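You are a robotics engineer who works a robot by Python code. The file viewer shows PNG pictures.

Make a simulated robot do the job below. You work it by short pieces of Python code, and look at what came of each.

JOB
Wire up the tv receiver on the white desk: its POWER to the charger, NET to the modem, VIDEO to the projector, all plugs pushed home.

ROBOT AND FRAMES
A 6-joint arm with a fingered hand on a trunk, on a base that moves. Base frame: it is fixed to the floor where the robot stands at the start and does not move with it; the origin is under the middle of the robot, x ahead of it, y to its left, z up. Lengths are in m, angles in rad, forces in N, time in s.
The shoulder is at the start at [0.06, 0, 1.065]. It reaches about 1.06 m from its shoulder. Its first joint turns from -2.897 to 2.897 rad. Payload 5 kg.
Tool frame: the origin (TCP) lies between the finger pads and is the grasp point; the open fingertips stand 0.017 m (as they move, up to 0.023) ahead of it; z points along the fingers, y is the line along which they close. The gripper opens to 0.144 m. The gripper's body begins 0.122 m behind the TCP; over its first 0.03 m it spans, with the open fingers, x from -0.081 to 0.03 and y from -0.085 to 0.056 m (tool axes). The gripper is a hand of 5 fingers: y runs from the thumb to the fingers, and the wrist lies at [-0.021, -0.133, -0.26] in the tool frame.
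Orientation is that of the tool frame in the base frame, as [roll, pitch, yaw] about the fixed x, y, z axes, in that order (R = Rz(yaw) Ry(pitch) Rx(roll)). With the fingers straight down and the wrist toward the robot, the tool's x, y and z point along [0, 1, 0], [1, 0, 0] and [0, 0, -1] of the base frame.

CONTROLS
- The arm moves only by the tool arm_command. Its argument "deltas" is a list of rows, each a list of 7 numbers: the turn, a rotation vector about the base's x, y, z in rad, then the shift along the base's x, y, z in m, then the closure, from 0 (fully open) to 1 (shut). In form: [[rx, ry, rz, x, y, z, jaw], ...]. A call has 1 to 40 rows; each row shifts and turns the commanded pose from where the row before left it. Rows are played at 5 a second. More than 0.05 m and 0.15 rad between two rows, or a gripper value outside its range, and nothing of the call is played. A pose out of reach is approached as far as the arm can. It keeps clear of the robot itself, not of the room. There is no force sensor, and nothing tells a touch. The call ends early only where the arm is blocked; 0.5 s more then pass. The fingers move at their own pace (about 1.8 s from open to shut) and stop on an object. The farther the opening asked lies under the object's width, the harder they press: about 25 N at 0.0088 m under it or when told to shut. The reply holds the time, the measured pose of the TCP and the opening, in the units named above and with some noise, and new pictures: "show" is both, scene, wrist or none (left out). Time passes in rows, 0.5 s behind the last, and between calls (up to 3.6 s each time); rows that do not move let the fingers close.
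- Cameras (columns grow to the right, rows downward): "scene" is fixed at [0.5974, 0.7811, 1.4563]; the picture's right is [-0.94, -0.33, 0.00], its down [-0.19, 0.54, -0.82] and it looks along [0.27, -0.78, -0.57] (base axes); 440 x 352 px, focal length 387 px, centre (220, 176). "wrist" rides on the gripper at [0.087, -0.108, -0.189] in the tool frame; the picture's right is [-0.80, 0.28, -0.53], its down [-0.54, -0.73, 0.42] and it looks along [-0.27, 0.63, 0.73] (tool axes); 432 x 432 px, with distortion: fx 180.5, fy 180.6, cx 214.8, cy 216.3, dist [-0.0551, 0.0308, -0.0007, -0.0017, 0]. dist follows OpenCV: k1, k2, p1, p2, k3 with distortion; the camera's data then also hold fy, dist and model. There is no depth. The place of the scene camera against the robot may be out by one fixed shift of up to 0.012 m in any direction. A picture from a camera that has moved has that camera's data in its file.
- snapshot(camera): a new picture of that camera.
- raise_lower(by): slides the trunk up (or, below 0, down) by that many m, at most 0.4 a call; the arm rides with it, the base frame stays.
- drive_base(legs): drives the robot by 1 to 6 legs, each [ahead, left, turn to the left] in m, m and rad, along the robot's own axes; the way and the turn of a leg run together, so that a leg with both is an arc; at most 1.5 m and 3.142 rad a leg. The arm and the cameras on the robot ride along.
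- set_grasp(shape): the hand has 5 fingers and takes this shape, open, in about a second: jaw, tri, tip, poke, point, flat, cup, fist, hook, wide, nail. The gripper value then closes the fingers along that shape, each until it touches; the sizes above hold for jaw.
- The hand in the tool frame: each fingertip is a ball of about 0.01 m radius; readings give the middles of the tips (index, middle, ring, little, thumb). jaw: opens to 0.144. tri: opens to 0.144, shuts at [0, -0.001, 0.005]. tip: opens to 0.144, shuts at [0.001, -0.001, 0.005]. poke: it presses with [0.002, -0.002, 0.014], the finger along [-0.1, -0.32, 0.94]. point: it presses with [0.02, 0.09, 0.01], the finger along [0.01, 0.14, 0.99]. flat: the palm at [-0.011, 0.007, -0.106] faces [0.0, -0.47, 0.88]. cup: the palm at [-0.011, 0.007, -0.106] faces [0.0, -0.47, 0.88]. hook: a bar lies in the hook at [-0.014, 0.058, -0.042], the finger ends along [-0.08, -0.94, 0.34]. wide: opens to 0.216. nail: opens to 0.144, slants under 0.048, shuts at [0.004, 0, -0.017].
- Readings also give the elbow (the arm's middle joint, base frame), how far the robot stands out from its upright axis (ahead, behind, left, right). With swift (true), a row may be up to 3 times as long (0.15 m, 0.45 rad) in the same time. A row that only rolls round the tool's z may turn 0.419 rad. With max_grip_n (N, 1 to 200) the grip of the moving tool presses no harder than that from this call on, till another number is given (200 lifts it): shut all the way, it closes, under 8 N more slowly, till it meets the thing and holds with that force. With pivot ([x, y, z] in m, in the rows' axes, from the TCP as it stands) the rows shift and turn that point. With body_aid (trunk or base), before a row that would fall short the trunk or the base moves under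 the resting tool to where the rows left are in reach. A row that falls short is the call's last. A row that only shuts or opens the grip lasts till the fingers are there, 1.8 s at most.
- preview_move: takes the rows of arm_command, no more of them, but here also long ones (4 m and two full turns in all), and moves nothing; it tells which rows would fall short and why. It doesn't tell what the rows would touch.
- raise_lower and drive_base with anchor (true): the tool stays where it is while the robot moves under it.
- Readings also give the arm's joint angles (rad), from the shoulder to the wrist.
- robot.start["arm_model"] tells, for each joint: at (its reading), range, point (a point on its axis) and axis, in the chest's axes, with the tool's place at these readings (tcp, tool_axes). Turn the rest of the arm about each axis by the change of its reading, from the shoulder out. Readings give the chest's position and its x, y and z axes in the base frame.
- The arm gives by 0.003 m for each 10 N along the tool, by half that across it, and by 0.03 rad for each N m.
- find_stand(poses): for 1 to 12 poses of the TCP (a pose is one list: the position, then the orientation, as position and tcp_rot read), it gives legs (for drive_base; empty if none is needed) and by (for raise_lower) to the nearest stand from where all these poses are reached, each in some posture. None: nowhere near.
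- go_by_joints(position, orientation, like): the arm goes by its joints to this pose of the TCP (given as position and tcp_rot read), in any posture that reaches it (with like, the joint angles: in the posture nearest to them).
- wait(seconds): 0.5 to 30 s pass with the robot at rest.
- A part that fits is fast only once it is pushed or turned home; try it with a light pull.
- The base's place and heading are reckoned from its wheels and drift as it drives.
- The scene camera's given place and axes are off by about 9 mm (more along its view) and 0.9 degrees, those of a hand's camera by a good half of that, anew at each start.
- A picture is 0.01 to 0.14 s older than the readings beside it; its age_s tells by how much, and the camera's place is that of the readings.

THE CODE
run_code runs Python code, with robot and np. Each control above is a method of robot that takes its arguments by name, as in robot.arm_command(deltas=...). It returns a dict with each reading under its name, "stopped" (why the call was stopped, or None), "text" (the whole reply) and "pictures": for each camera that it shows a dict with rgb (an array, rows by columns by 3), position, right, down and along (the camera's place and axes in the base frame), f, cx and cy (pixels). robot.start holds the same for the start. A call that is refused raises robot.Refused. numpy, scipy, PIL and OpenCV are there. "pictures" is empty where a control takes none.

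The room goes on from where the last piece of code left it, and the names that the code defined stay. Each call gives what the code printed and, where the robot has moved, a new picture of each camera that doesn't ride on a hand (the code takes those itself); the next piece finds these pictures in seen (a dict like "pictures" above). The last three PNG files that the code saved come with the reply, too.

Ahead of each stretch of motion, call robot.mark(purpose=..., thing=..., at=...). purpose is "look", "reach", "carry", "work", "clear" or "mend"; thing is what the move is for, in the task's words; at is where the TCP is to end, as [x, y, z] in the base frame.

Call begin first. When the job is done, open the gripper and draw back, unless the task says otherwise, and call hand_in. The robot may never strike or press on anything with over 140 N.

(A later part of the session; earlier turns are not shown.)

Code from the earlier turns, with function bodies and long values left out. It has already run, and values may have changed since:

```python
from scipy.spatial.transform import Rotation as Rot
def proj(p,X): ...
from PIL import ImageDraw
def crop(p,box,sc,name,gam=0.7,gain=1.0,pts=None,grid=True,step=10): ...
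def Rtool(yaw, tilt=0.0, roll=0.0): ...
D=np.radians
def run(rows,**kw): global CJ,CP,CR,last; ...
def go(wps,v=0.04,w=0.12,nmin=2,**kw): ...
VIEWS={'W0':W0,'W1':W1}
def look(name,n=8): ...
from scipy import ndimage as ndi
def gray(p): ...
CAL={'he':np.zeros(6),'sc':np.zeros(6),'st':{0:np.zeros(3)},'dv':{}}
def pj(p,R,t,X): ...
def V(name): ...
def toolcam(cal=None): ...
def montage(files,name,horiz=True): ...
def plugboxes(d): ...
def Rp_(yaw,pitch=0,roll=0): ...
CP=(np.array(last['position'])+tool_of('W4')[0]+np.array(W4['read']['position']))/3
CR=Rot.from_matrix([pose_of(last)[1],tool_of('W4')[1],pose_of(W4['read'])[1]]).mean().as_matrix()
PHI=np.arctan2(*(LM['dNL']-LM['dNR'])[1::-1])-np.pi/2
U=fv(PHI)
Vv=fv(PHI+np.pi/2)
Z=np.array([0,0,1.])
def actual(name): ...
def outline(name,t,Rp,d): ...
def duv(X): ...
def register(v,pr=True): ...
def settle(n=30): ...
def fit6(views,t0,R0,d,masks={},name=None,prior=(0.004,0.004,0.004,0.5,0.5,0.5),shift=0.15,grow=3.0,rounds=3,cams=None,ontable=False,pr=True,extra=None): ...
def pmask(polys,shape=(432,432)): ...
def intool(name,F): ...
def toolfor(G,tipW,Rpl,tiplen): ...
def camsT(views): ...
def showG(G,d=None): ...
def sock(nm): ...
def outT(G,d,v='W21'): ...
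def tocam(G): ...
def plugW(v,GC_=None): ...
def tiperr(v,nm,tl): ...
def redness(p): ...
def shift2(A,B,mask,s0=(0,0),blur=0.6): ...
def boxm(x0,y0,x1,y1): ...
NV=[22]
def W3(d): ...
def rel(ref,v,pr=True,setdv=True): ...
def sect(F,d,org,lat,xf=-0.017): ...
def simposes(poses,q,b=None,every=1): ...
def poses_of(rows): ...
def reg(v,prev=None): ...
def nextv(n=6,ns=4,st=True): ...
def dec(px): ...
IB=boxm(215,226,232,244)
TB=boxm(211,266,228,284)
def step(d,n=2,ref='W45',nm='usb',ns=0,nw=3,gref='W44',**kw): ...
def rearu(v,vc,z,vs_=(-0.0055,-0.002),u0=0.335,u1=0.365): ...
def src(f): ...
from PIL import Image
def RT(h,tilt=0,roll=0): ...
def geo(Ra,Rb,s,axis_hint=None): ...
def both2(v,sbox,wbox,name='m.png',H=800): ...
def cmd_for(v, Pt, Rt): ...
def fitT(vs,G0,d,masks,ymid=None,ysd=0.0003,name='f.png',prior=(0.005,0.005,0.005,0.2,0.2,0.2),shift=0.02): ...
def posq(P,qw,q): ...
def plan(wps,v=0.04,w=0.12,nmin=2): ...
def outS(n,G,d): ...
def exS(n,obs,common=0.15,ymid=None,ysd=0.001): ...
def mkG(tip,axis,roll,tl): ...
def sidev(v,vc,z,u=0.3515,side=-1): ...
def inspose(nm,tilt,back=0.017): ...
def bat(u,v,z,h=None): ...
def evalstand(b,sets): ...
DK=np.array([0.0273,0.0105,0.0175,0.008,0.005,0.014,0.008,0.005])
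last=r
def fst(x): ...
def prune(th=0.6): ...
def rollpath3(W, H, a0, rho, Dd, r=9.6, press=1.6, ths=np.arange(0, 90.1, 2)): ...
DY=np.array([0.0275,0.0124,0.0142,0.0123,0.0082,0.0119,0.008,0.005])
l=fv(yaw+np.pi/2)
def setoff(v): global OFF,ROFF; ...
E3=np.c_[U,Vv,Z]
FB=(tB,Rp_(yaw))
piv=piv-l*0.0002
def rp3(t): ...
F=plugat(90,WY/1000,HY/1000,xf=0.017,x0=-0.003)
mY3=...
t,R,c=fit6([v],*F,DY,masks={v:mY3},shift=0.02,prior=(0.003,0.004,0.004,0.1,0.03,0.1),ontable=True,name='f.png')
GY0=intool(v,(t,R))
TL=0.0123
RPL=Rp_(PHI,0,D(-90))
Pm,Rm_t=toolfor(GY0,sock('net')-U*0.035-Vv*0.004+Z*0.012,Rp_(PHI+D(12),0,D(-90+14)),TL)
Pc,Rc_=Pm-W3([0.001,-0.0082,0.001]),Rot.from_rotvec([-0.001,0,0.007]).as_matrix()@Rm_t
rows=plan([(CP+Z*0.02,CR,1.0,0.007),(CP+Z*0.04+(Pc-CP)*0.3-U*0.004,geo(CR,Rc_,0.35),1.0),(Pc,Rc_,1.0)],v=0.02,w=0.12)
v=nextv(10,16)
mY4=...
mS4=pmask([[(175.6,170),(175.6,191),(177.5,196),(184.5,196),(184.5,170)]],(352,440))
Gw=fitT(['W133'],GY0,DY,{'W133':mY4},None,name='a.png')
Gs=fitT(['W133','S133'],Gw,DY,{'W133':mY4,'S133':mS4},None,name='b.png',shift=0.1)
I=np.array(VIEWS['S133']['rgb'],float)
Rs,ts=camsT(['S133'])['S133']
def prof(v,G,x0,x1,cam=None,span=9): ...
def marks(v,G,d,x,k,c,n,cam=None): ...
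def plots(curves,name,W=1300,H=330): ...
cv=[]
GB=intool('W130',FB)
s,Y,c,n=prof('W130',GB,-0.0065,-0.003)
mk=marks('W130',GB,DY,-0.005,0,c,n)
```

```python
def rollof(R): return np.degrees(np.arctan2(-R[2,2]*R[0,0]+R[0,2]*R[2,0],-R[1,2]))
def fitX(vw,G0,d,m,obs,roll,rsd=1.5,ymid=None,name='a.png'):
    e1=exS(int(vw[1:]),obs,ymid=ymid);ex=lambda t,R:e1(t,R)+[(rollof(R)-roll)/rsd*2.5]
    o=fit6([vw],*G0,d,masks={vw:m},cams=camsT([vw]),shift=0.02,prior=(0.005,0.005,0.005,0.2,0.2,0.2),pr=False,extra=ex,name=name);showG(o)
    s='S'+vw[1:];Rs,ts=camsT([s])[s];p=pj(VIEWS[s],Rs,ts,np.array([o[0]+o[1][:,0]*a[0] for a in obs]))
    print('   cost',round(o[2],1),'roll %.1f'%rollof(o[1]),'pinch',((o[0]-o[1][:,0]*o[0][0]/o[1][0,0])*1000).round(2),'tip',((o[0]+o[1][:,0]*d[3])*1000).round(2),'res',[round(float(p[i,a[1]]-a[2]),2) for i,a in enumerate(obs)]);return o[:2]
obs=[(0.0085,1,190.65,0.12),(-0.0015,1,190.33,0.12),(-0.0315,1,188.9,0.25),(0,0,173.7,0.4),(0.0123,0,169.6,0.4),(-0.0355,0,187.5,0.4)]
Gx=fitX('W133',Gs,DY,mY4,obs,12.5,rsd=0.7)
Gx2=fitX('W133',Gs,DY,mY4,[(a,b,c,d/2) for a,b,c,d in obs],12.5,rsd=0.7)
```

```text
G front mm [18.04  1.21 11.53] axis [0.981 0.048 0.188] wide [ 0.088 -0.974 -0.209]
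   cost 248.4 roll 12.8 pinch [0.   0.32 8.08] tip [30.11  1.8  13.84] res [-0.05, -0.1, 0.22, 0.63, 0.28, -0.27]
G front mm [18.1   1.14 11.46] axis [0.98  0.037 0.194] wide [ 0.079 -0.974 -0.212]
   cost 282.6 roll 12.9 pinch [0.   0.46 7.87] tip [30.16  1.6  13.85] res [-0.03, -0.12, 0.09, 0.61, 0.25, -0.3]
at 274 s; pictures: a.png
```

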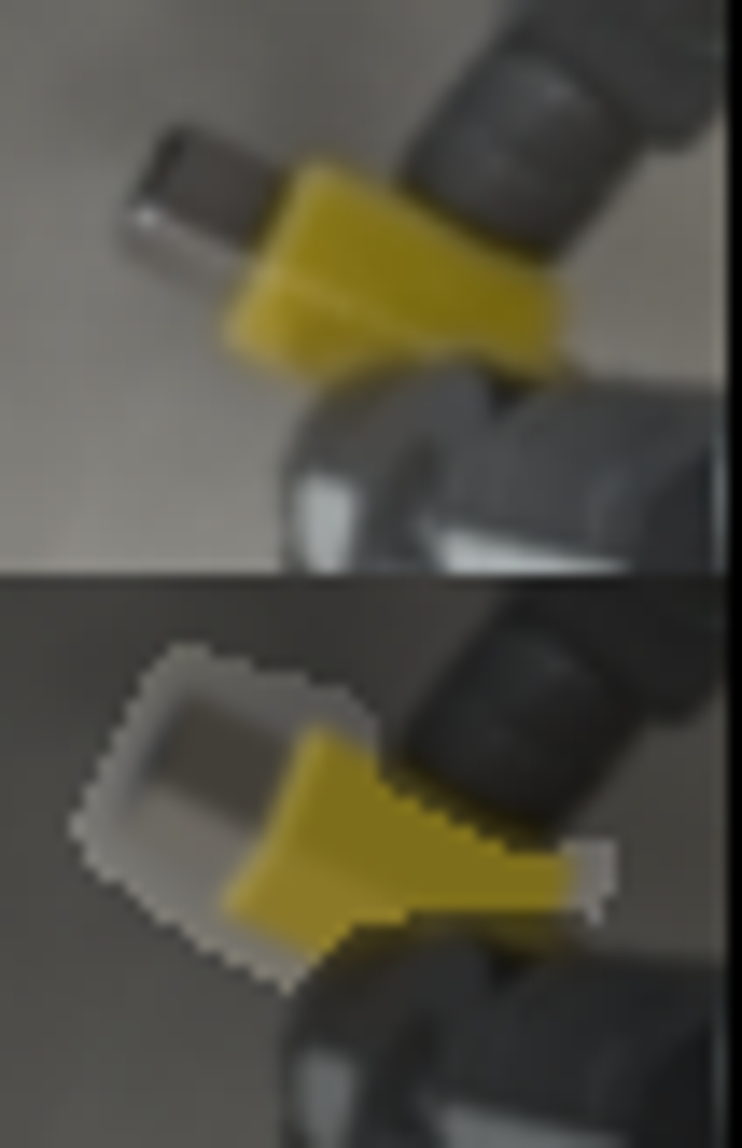

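```python
G=mkG((30.1,1.7,13.85),(0.98,0.04,0.19),12.3,TL);showG(G);GC=tocam(G)
Pt,Rt=toolfor(G,sock('net')-U*0.005,RPL,TL);Pc,Rc_=cmd_for('W133',Pt,Rt)
Pc=Pc+W3([0.001,0.0005,0.0008])
rows=plan([(Pc-U*0.009+Z*0.002,geo(CR,Rc_,0.9),1.0),(Pc,Rc_,1.0,0.005)],v=0.015,w=0.08);print(len(rows),(Rt.T@E3).round(2));simposes(poses_of(rows),np.array(last['joint angles']),every=3)
robot.mark(purpose='carry',thing='network lead plug to NET',at=Pc.tolist())
run(rows,max_grip_n=8)
v=nextv(10,12);print(v);CAL['dv'][v]=np.zeros(6);register(v);e=tiperr(v,'net',TL)
def yel(p): I=np.array(p['rgb'],np.float32);return (I[...,0]+I[...,1])/2-I[...,2]
print(shift2(yel(VIEWS['W133']),yel(VIEWS[v]),boxm(203,244,224,258)),shift2(yel(VIEWS['W133']),yel(VIEWS[v]),boxm(215,250,225,260)),shift2(gray(VIEWS['W133']),gray(VIEWS[v]),boxm(211,270,229,281)))
crop(VIEWS[v],(180,230,235,280),14,'a.png',gam=0.6,step=5,pts=outT(G,DY,v));crop(VIEWS['S'+v[1:]],(145,175,190,215),17.5,'b.png',gam=0.6,step=5,pts=outS(int(v[1:]),G,DY));montage(['a.png','b.png'],'m.png')
```

```text
G front mm [18.03  1.21 11.51] axis [0.981 0.04  0.19 ] wide [ 0.078 -0.977 -0.199]
9 [[ 0.98  0.08  0.18]
 [ 0.04 -0.98  0.21]
 [ 0.19 -0.2  -0.96]]
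   [0.313 0.329 0.814] [ 0.14  0.32  0.    1.69 -0.81  1.12  1.22] 0.0
   [0.322 0.338 0.806] [ 0.    0.33  0.    1.77 -1.16  1.17  1.63] 0.0
   [0.332 0.341 0.801] [-0.06  0.39  0.    1.76 -1.34  1.26  1.8 ] 0.0
   [0.339 0.341 0.799] [-0.08  0.41  0.    1.74 -1.38  1.28  1.83] 0.0
t 276.5 stop None pos [0.9985 0.0617 0.8005] err mm [1.6 0.8 1.1] rot err [-0.0003 -0.0004 -0.0021] open 0.0106
  idx [0.0011, 0.0151, 0.0055] thumb [0.0019, -0.0161, 0.0041] q [-0.072, 0.408, 0.0, 1.742, -1.375, 1.286, 1.819] chest [0.3078, 0.0764, 0.9032]
W134
W134 n 22 rms 0.043 dv [ 1.6  0.3 -1.2  0.2  0.5  0.7] TCP [1.001  0.0534 0.8011] vs cmd [ 4.1 -7.5  1.7] [ 0.0006  0.0024 -0.0106]
W134 tip-socket (u,v,z) mm [-3.92 -0.12 -0.51] rot about U,V,Z deg [0.1 0.4 0.1]
(array([0.81, 0.57]), np.float64(0.986)) (array([0.27, 0.37]), np.float64(0.996)) (array([0.02, 0.63]), np.float64(0.997))
at 277 s; pictures: scene, m.png
```

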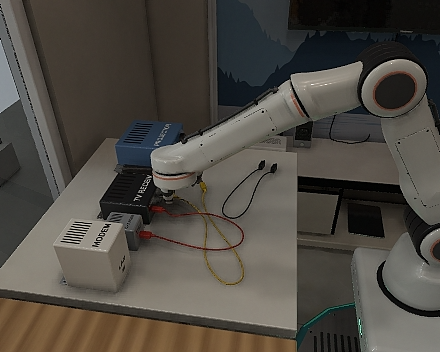

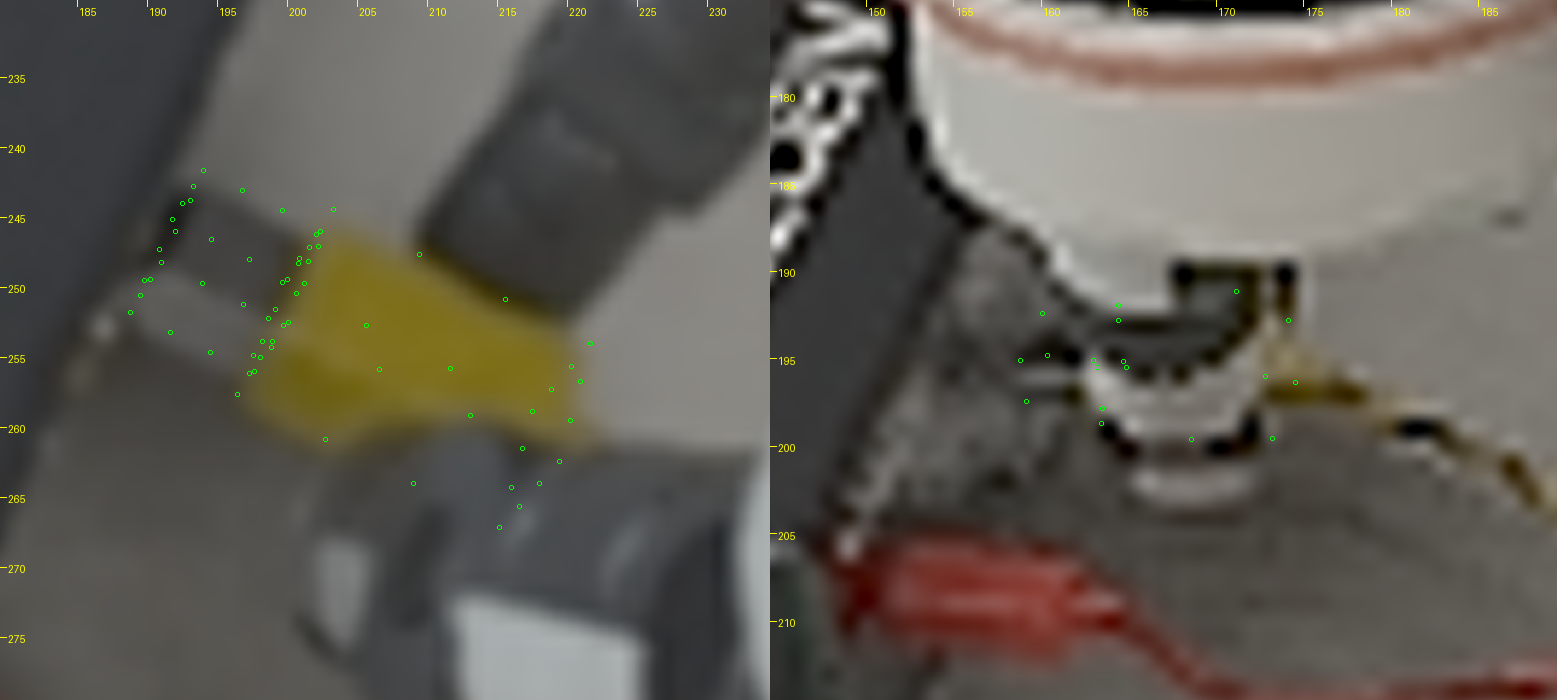

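```python
for f in [nextv,register,reg,rel,actual,tiperr,step,fitT,fitX,mkG,outT,toolfor,cmd_for,tocam]:
    try: src(f)
    except Exception as e: print('ERR',f,e)
```

```text
at 277 s; pictures: none, as the robot has not moved
```

```python
for f in [nextv,register,reg,rel,actual,tiperr,step,fitT,fitX,mkG,outT,toolfor,cmd_for,tocam]:
    try: print(src(f))
    except Exception as e: print('ERR',f,e)
```

```text
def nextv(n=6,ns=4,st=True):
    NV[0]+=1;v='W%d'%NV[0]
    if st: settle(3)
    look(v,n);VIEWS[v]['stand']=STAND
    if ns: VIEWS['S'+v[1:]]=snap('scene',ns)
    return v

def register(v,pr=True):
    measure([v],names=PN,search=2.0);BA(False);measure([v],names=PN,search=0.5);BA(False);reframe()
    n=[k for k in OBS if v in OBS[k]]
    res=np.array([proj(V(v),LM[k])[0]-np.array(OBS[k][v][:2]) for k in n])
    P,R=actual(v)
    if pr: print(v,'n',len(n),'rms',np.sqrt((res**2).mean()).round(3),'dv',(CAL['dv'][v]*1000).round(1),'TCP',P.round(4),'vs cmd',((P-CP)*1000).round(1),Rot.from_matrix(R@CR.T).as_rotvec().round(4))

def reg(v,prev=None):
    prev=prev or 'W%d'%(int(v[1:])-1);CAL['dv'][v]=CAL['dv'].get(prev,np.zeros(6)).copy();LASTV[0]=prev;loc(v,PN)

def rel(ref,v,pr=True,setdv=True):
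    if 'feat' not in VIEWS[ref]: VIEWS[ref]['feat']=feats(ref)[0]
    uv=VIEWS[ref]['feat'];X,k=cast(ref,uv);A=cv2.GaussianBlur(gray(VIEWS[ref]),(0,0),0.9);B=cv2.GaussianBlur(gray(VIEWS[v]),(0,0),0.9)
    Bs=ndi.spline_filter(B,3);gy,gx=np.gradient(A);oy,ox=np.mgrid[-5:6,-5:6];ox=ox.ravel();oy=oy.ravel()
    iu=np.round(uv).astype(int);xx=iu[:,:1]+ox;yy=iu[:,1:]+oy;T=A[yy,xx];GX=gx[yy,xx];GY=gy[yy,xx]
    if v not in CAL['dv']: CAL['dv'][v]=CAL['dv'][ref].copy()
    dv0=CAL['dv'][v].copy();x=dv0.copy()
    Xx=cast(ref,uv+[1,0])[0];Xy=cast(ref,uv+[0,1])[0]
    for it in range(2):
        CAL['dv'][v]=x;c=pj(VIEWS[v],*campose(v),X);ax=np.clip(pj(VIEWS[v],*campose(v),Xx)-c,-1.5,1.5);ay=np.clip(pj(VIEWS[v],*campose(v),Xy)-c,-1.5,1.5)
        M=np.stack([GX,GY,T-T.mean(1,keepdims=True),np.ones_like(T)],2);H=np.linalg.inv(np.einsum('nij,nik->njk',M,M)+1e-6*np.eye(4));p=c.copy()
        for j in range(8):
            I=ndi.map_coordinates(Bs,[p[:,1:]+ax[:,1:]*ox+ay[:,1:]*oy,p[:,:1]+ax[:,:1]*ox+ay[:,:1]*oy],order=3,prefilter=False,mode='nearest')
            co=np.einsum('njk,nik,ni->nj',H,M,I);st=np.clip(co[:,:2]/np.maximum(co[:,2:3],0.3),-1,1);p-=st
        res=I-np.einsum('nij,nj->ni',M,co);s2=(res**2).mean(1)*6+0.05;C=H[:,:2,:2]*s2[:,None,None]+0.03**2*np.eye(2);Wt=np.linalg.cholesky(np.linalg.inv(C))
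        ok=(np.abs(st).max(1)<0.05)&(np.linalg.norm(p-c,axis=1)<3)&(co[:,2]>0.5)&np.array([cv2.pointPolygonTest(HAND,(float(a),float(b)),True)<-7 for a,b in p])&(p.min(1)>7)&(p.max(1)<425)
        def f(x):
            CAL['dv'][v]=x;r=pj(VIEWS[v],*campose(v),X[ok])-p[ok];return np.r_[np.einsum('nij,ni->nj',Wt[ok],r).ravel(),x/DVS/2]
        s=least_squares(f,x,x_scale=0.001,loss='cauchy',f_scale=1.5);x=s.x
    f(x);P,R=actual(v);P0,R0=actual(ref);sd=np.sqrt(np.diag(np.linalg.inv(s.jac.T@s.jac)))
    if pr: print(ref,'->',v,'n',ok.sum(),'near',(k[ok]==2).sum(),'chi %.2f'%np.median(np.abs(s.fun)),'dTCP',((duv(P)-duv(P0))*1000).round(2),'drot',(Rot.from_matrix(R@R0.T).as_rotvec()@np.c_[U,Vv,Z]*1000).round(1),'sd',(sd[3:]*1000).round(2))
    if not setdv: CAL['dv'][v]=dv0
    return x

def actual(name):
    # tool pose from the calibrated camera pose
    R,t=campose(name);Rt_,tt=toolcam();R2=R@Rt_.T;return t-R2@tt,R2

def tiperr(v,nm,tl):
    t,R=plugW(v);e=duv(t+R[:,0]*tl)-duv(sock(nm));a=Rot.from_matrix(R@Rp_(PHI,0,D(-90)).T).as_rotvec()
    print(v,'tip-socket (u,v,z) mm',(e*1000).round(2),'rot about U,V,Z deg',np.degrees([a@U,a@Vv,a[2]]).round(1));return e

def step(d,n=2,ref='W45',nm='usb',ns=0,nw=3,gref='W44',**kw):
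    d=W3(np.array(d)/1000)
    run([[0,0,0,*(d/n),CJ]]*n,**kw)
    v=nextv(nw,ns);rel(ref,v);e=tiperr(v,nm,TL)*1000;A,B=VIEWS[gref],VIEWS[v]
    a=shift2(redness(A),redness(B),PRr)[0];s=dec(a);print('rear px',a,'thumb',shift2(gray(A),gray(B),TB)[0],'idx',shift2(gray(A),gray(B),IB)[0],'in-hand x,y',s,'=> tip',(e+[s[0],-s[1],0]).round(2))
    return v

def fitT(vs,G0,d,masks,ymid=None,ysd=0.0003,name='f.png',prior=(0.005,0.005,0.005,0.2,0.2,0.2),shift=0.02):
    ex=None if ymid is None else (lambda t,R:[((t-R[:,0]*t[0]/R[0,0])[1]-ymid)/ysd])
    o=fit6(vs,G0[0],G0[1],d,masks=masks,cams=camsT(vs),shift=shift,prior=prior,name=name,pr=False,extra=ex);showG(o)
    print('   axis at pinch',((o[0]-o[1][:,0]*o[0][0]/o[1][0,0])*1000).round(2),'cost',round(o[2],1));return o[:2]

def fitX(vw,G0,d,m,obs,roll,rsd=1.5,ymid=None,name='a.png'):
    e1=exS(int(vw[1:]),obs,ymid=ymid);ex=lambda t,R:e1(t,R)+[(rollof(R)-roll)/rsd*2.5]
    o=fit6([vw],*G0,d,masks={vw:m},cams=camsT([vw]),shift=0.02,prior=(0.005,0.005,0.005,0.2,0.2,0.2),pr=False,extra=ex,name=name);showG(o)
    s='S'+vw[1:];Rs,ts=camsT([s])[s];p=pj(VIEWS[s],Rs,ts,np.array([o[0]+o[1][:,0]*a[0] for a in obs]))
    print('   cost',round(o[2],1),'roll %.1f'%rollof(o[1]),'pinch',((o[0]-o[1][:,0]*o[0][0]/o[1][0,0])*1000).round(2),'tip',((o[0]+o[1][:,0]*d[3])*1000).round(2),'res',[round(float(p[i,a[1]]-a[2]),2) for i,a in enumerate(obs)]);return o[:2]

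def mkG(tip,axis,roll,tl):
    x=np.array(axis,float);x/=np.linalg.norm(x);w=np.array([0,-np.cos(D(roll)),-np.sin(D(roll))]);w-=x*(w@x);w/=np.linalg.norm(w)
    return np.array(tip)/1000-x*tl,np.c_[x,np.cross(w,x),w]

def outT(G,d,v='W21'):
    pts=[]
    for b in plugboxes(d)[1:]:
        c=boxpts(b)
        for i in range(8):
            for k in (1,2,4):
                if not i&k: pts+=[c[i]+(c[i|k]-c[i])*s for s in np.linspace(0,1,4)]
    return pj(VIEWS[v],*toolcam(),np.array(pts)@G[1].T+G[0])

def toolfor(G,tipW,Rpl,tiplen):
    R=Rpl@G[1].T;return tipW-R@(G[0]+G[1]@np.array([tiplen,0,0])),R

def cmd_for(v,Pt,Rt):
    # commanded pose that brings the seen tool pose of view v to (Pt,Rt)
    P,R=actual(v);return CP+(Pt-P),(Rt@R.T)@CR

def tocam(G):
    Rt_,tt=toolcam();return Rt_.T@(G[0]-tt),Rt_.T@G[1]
at 277 s; pictures: none, as the robot has not moved
```

```python
for f in [fit6,exS,plugW,plugboxes,showG,rollof,dec,shift2,yel,redness,boxm,pmask,crop,montage,both2,rearu,sidev,run,plan,go,settle,look,Rp_,RT,Rtool,outline,outS,camsT,sock]:
    try: print(src(f))
    except Exception as e: print('ERR',f,e)
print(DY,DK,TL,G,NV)
```

```text
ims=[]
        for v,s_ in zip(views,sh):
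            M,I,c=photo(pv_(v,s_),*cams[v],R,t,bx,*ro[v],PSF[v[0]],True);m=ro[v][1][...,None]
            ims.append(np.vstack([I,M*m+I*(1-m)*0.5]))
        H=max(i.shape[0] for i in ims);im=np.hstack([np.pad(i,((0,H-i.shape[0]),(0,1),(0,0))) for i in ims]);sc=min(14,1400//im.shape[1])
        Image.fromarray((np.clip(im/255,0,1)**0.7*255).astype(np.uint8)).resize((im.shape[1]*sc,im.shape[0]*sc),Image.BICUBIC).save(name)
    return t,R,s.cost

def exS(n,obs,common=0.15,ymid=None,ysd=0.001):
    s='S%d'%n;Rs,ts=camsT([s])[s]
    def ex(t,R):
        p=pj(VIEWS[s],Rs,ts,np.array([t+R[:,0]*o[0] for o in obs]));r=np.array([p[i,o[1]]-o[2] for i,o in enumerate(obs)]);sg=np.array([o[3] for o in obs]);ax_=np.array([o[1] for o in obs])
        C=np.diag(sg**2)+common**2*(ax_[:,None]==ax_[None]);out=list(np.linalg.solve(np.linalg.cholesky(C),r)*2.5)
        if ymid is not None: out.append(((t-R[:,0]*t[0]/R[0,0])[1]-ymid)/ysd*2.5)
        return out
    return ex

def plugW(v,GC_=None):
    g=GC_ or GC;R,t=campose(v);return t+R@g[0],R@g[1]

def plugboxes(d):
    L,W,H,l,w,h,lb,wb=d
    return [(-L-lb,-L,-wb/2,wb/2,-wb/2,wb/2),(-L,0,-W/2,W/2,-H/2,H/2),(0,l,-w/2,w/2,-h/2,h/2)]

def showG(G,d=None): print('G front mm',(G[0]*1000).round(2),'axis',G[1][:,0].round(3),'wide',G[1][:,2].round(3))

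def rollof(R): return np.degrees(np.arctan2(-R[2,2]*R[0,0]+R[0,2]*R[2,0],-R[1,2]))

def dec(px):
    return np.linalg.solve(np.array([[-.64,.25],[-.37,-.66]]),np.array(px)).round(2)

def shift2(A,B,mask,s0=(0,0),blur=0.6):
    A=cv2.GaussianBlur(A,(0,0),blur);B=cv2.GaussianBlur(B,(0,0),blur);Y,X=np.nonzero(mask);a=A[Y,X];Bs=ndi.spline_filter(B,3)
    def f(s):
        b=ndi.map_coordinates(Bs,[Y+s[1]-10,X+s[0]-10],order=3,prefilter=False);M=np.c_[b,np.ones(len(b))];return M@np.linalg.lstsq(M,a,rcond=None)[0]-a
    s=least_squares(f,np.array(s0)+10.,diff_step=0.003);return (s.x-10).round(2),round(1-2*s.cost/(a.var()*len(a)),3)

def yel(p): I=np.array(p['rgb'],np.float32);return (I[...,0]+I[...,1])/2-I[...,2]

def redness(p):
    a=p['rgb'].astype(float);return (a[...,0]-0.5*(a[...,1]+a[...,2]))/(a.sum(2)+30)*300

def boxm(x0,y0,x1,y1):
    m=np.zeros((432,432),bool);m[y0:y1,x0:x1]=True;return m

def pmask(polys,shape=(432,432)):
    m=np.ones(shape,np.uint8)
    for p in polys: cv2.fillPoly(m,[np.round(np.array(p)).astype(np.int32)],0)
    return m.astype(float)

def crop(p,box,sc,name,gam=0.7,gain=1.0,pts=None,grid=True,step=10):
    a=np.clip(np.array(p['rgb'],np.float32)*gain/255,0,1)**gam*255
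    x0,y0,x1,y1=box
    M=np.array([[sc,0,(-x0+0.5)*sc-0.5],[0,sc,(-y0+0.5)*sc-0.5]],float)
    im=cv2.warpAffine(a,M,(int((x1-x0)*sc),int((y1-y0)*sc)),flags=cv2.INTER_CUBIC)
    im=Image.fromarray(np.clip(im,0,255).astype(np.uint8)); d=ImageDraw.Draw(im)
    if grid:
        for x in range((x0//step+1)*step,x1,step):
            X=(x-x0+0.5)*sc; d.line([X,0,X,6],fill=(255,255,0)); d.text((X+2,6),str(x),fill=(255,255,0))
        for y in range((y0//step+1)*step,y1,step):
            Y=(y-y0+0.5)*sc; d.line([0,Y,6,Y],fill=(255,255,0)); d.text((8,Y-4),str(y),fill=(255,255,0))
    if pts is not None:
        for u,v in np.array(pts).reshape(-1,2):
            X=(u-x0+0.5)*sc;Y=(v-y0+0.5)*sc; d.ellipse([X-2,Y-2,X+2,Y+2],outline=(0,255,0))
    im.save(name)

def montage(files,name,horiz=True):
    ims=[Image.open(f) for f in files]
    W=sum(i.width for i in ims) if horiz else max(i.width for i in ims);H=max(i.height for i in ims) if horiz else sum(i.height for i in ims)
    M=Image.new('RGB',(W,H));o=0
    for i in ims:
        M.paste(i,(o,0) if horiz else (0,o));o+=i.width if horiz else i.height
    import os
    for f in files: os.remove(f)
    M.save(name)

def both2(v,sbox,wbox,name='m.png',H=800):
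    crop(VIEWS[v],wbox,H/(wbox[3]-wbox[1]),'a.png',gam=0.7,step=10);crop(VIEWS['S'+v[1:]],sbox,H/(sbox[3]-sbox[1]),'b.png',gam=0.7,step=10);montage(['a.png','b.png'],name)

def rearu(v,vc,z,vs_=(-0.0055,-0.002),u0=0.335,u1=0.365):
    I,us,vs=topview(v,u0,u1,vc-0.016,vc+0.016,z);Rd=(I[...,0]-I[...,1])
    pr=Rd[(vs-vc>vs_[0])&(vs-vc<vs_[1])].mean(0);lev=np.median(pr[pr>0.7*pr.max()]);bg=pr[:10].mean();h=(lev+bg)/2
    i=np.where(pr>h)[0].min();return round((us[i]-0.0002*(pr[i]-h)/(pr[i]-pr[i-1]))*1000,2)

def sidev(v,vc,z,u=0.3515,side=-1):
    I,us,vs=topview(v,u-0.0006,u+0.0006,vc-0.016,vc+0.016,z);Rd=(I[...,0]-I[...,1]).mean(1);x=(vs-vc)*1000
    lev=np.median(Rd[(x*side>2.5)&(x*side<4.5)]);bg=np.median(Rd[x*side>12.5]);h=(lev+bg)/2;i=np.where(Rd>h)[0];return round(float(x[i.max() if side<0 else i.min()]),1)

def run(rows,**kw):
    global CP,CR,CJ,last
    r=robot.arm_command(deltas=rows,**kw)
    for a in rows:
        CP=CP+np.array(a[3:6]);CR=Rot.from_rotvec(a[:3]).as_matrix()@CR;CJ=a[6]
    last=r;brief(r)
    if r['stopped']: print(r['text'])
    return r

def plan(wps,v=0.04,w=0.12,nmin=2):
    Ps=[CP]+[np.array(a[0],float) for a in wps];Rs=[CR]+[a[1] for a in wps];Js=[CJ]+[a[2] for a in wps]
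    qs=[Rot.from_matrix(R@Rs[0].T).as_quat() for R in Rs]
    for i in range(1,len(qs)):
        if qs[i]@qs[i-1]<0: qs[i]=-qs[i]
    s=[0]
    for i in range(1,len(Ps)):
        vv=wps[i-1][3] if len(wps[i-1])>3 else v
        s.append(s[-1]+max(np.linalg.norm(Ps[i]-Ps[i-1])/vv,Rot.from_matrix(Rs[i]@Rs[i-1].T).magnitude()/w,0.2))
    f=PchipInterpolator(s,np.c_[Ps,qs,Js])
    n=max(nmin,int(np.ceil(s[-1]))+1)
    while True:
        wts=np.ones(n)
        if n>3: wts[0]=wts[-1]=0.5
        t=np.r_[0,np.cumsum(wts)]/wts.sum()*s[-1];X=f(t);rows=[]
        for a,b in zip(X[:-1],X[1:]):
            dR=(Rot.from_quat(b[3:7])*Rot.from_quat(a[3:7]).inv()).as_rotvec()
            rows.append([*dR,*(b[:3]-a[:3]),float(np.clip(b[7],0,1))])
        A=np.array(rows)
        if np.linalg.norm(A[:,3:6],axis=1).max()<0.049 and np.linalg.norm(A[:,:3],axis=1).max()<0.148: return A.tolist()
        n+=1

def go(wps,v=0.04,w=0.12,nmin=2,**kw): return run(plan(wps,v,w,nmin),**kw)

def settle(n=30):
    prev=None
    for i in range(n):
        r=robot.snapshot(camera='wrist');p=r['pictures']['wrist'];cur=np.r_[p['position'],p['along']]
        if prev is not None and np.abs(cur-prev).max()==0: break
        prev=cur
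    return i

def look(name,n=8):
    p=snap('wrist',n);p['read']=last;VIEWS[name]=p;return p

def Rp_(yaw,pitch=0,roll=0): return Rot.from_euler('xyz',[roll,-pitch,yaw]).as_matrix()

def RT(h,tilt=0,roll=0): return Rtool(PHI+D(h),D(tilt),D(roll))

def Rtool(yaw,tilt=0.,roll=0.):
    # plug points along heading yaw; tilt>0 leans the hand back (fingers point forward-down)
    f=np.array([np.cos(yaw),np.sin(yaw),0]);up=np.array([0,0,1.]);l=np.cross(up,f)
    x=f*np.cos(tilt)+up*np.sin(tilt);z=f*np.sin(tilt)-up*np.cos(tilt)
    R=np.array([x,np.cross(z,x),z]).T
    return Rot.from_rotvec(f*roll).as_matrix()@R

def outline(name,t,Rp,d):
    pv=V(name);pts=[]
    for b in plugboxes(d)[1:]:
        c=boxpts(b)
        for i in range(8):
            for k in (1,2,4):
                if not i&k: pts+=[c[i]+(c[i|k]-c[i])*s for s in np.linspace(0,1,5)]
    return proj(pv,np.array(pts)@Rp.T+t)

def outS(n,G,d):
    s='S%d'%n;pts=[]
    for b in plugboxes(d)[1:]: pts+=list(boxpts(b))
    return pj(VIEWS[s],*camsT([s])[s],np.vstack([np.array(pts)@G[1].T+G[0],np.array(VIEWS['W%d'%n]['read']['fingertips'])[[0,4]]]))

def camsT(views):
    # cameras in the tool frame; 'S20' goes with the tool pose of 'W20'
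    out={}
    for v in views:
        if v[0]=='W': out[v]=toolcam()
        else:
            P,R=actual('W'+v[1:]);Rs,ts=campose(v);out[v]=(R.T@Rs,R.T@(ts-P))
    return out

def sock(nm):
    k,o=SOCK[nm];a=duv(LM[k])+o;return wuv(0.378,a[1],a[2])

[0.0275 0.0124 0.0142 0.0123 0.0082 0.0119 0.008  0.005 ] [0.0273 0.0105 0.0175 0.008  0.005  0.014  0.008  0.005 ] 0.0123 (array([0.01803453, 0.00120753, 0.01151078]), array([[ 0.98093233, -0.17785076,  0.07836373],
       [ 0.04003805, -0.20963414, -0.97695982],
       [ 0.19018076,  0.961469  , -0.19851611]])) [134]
at 277 s; pictures: none, as the robot has not moved
```

```python
print(src(fit6)); 
crop(VIEWS['W134'],(195,185,295,285),9,'a.png',pts=outT(G,DY,'W134'));crop(VIEWS['W134'],(195,185,295,285),9,'b.png');montage(['a.png','b.png'],'m.png')
crop(VIEWS['W134'],(0,0,432,432),2.3,'w.png',step=50)
crop(VIEWS['S134'],(0,0,440,352),2.5,'s.png',step=50)
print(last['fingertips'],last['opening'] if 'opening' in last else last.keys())
```

```text
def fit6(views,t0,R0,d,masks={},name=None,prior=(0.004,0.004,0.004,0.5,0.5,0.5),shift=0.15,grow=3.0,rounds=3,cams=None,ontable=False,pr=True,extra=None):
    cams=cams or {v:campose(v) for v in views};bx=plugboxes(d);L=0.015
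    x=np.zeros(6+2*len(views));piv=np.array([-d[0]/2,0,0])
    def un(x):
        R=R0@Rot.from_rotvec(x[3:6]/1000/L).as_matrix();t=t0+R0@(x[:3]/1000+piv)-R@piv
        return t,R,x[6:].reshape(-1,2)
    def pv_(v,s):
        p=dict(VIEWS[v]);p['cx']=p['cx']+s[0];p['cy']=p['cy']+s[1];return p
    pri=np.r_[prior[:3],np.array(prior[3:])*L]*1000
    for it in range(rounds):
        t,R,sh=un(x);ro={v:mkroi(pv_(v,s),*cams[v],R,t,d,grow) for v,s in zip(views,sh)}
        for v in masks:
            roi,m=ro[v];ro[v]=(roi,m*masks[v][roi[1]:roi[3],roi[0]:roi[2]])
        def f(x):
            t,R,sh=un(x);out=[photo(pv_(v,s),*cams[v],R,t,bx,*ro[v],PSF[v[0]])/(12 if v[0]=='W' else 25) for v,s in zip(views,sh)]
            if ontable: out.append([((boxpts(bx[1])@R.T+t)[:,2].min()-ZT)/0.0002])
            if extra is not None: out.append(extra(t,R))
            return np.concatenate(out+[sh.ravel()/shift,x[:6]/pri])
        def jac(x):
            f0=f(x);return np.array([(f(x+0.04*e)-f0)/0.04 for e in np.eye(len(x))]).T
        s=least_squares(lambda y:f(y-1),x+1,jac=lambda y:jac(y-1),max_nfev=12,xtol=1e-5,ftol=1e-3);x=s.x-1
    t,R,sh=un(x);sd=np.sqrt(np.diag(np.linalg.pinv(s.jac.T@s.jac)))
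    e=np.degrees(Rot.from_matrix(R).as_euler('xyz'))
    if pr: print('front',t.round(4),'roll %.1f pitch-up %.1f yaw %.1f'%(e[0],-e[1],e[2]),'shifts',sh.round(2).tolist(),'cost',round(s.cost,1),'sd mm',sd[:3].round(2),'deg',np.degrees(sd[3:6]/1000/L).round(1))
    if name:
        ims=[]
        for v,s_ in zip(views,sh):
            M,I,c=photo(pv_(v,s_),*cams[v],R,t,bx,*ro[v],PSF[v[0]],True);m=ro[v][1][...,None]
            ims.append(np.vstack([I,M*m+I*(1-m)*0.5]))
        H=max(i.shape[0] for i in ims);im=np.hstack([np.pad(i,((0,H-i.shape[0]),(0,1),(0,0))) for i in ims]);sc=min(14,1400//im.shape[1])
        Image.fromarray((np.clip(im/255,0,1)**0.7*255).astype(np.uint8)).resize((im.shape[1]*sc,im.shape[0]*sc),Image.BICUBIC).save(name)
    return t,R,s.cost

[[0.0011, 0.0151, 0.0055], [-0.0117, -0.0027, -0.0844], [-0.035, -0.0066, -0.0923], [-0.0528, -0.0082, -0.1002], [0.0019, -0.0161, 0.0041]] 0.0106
at 277 s; pictures: m.png, w.png, s.png
```

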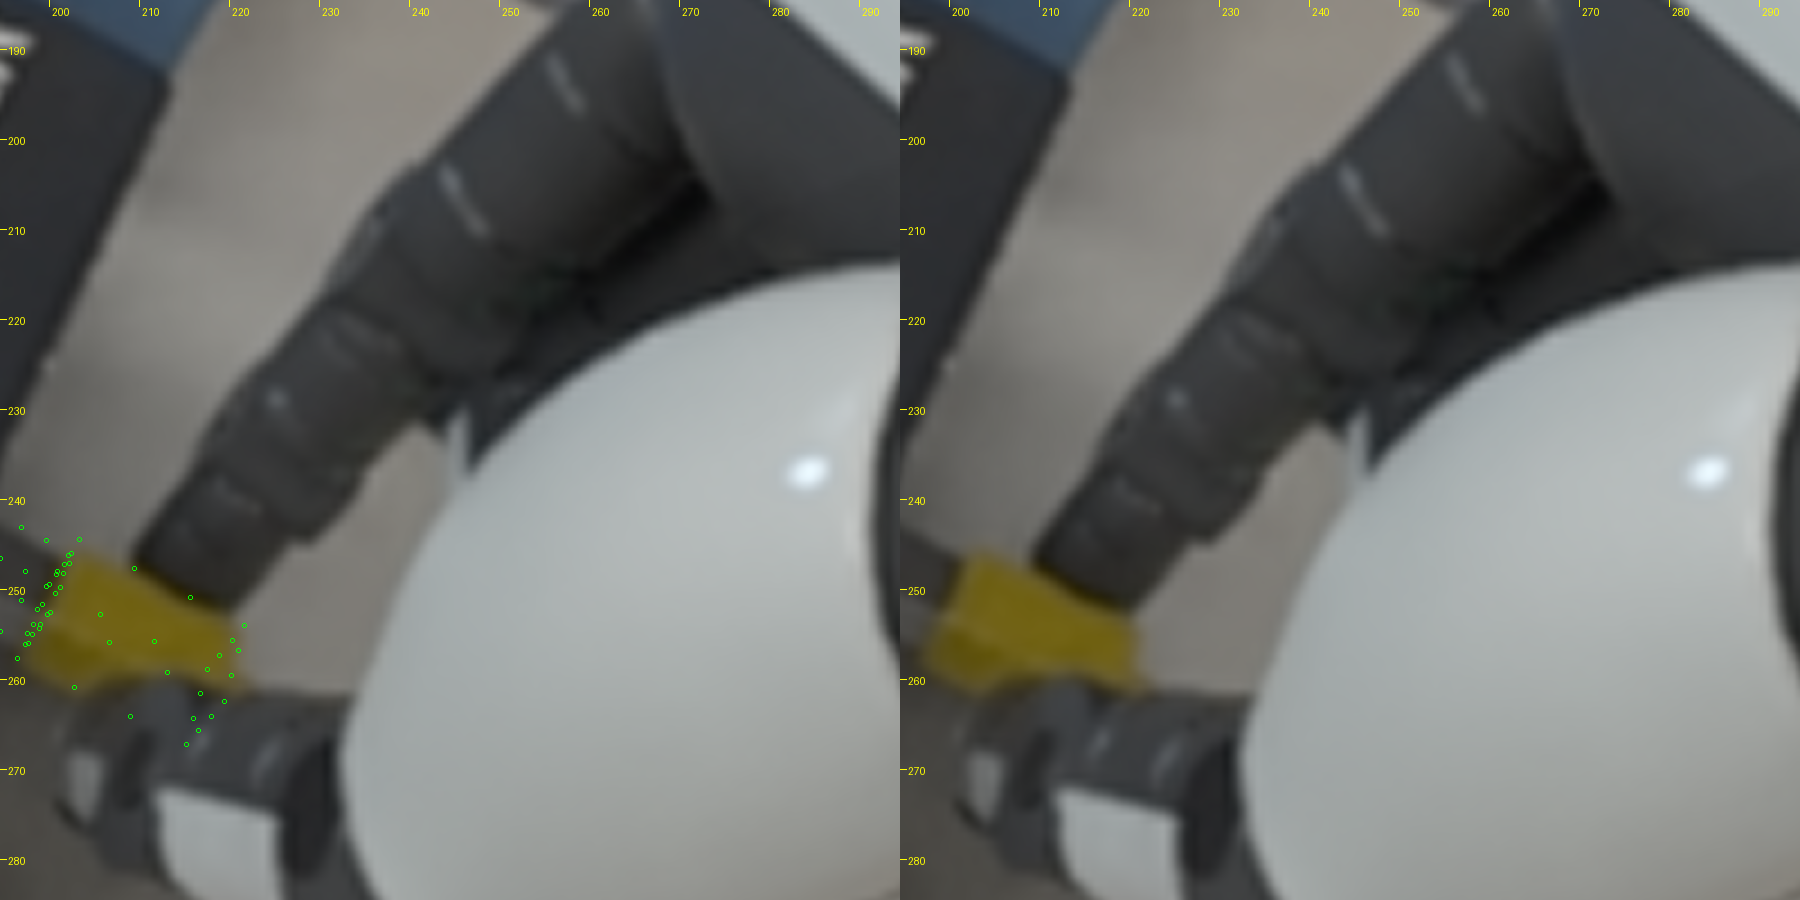

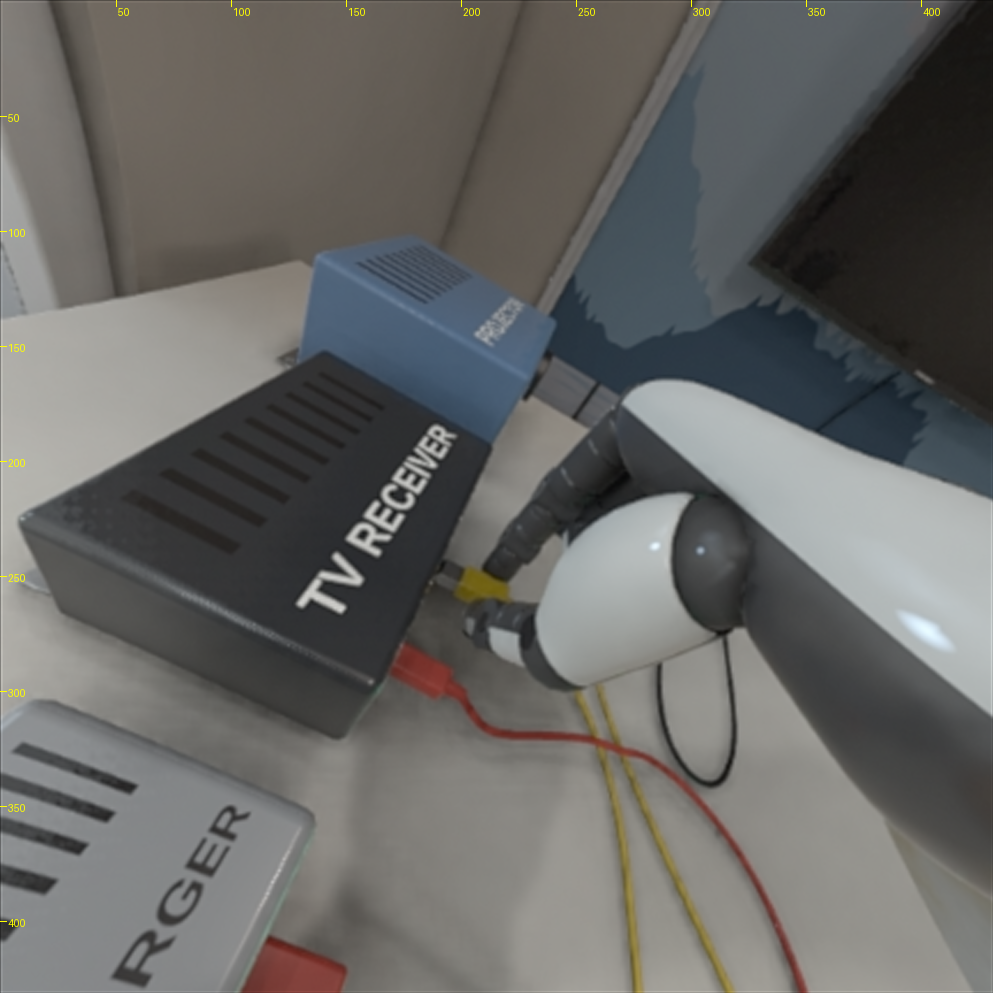

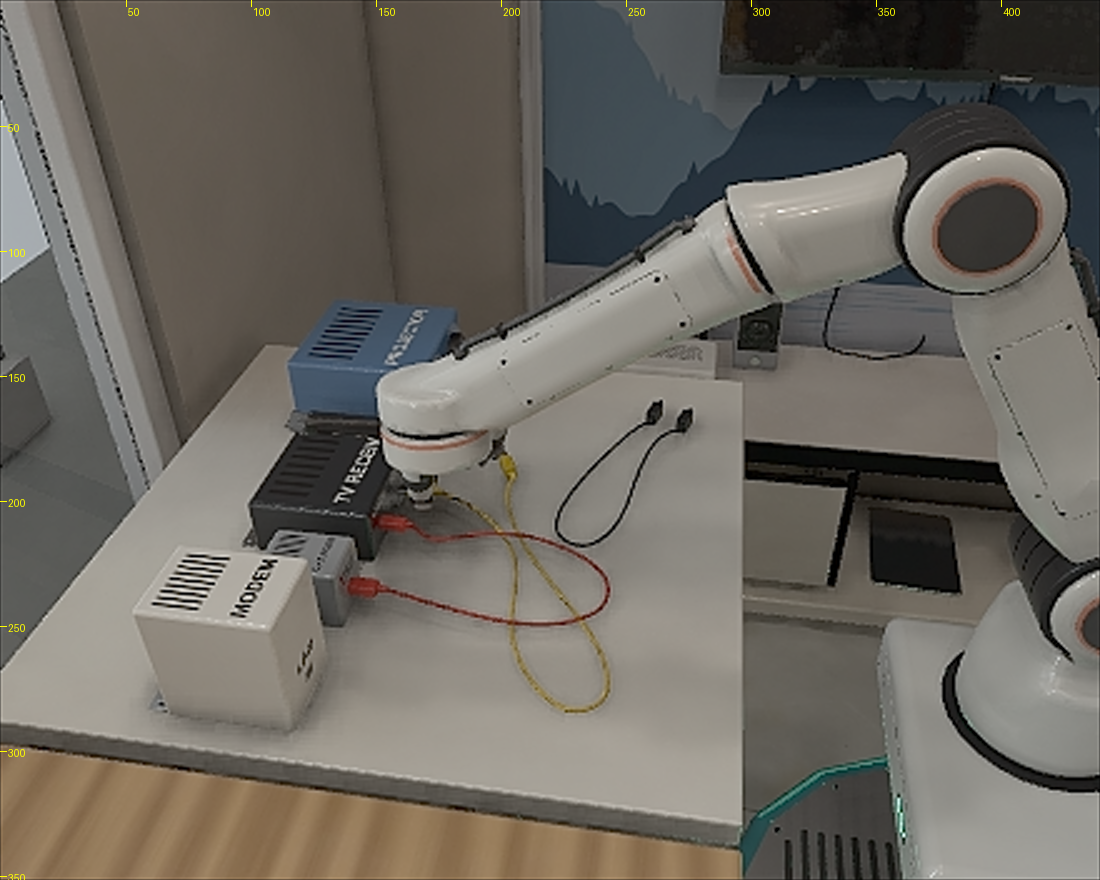

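```python
print([k for k in VIEWS if k[1:].isdigit() and int(k[1:])>=130])
for v in ['W132','W133','W134']:
    if v in VIEWS:
        crop(VIEWS[v],(180,232,230,277),12,v+'.png',pts=outT(G,DY,v),gam=0.6)
montage([v+'.png' for v in ['W132','W133','W134']],'m.png')
PY=boxm(196,243,224,262)
for a,b in [('W132','W133'),('W133','W134')]:
    print(a,b,shift2(yel(VIEWS[a]),yel(VIEWS[b]),PY),shift2(gray(VIEWS[a]),gray(VIEWS[b]),TB),shift2(gray(VIEWS[a]),gray(VIEWS[b]),IB))
for v in ['W132','W133','W134']: print(v,VIEWS[v]['read']['fingertips'][0],VIEWS[v]['read']['fingertips'][4])
o=fitT(['W134'],G,DY,{'W134':mY4},name='f.png')
print(((o[0]+o[1][:,0]*TL)*1000).round(2),rollof(o[1]))
```

```text
['W130', 'S130', 'W131', 'S131', 'W132', 'S132', 'W133', 'S133', 'W134', 'S134']
W132 W133 (array([-1.32, -1.06]), np.float64(0.94)) (array([-0.86, -0.97]), np.float64(0.962)) (array([ 0.46, -0.45]), np.float64(0.74))
W133 W134 (array([0.97, 0.47]), np.float64(0.962)) (array([0.04, 0.61]), np.float64(0.978)) (array([0.13, 0.11]), np.float64(0.901))
W132 [0.0018, 0.0149, 0.0053] [0.0002, -0.0167, 0.0046]
W133 [0.0017, 0.0163, 0.0056] [0.0019, -0.0161, 0.0041]
W134 [0.0011, 0.0151, 0.0055] [0.0019, -0.0161, 0.0041]
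G front mm [17.97  1.26 13.38] axis [0.98  0.043 0.195] wide [ 0.083 -0.975 -0.204]
   axis at pinch [0.   0.48 9.8 ] cost 120.2
[30.03  1.78 15.78] 12.48373117594938
at 277 s; pictures: m.png, f.png
```

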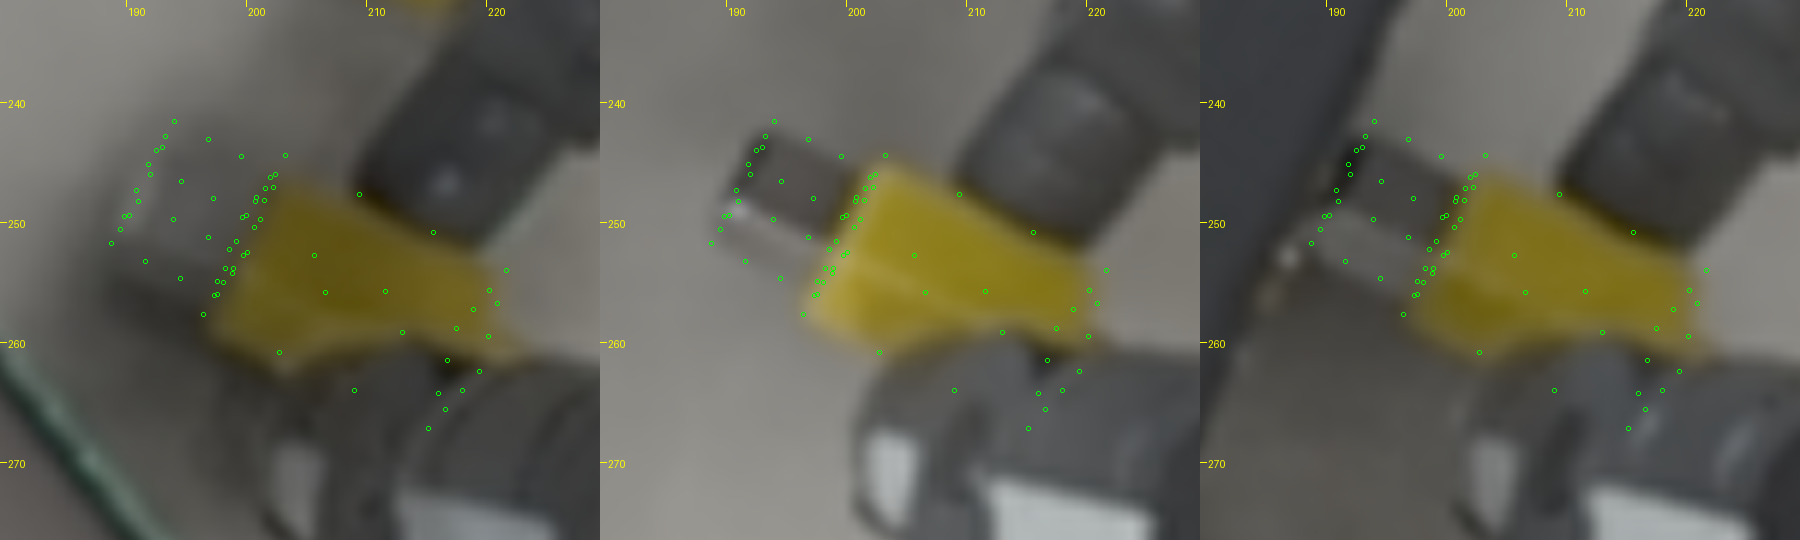

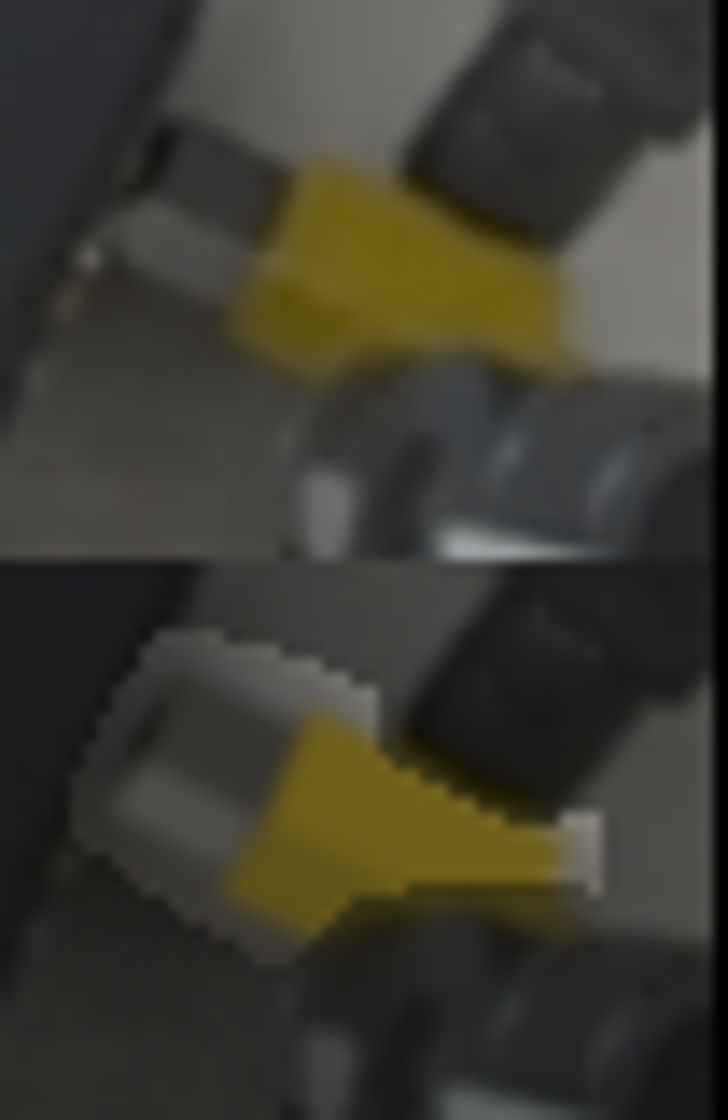

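```python
G=mkG((30.5,0.85,13.85),(0.98,0.043,0.195),12.4,TL);GC=tocam(G)
tiperr('W134','net',TL)
crop(VIEWS['W134'],(180,232,230,277),14,'a.png',pts=outT(G,DY,'W134'),gam=0.6)
s=sock('net');mouth=np.array([s+Vv*a*0.00665+Z*b*0.00465 for a in(-1,1) for b in(-1,1)])
crop(VIEWS['S134'],(145,180,185,210),21,'b.png',pts=np.vstack([outS(134,G,DY),proj(V('S134'),mouth)]),gam=0.6)
montage(['a.png','b.png'],'m.png')
crop(VIEWS['S134'],(145,180,185,210),21,'c.png',gam=0.6)
crop(VIEWS['W134'],(175,228,215,268),20,'d.png',pts=proj(V('W134'),mouth),gam=0.5)
```

```text
W134 tip-socket (u,v,z) mm [-3.59  0.72 -0.68] rot about U,V,Z deg [ 0.1  0.7 -0.1]
at 277 s; pictures: m.png, c.png, d.png
```

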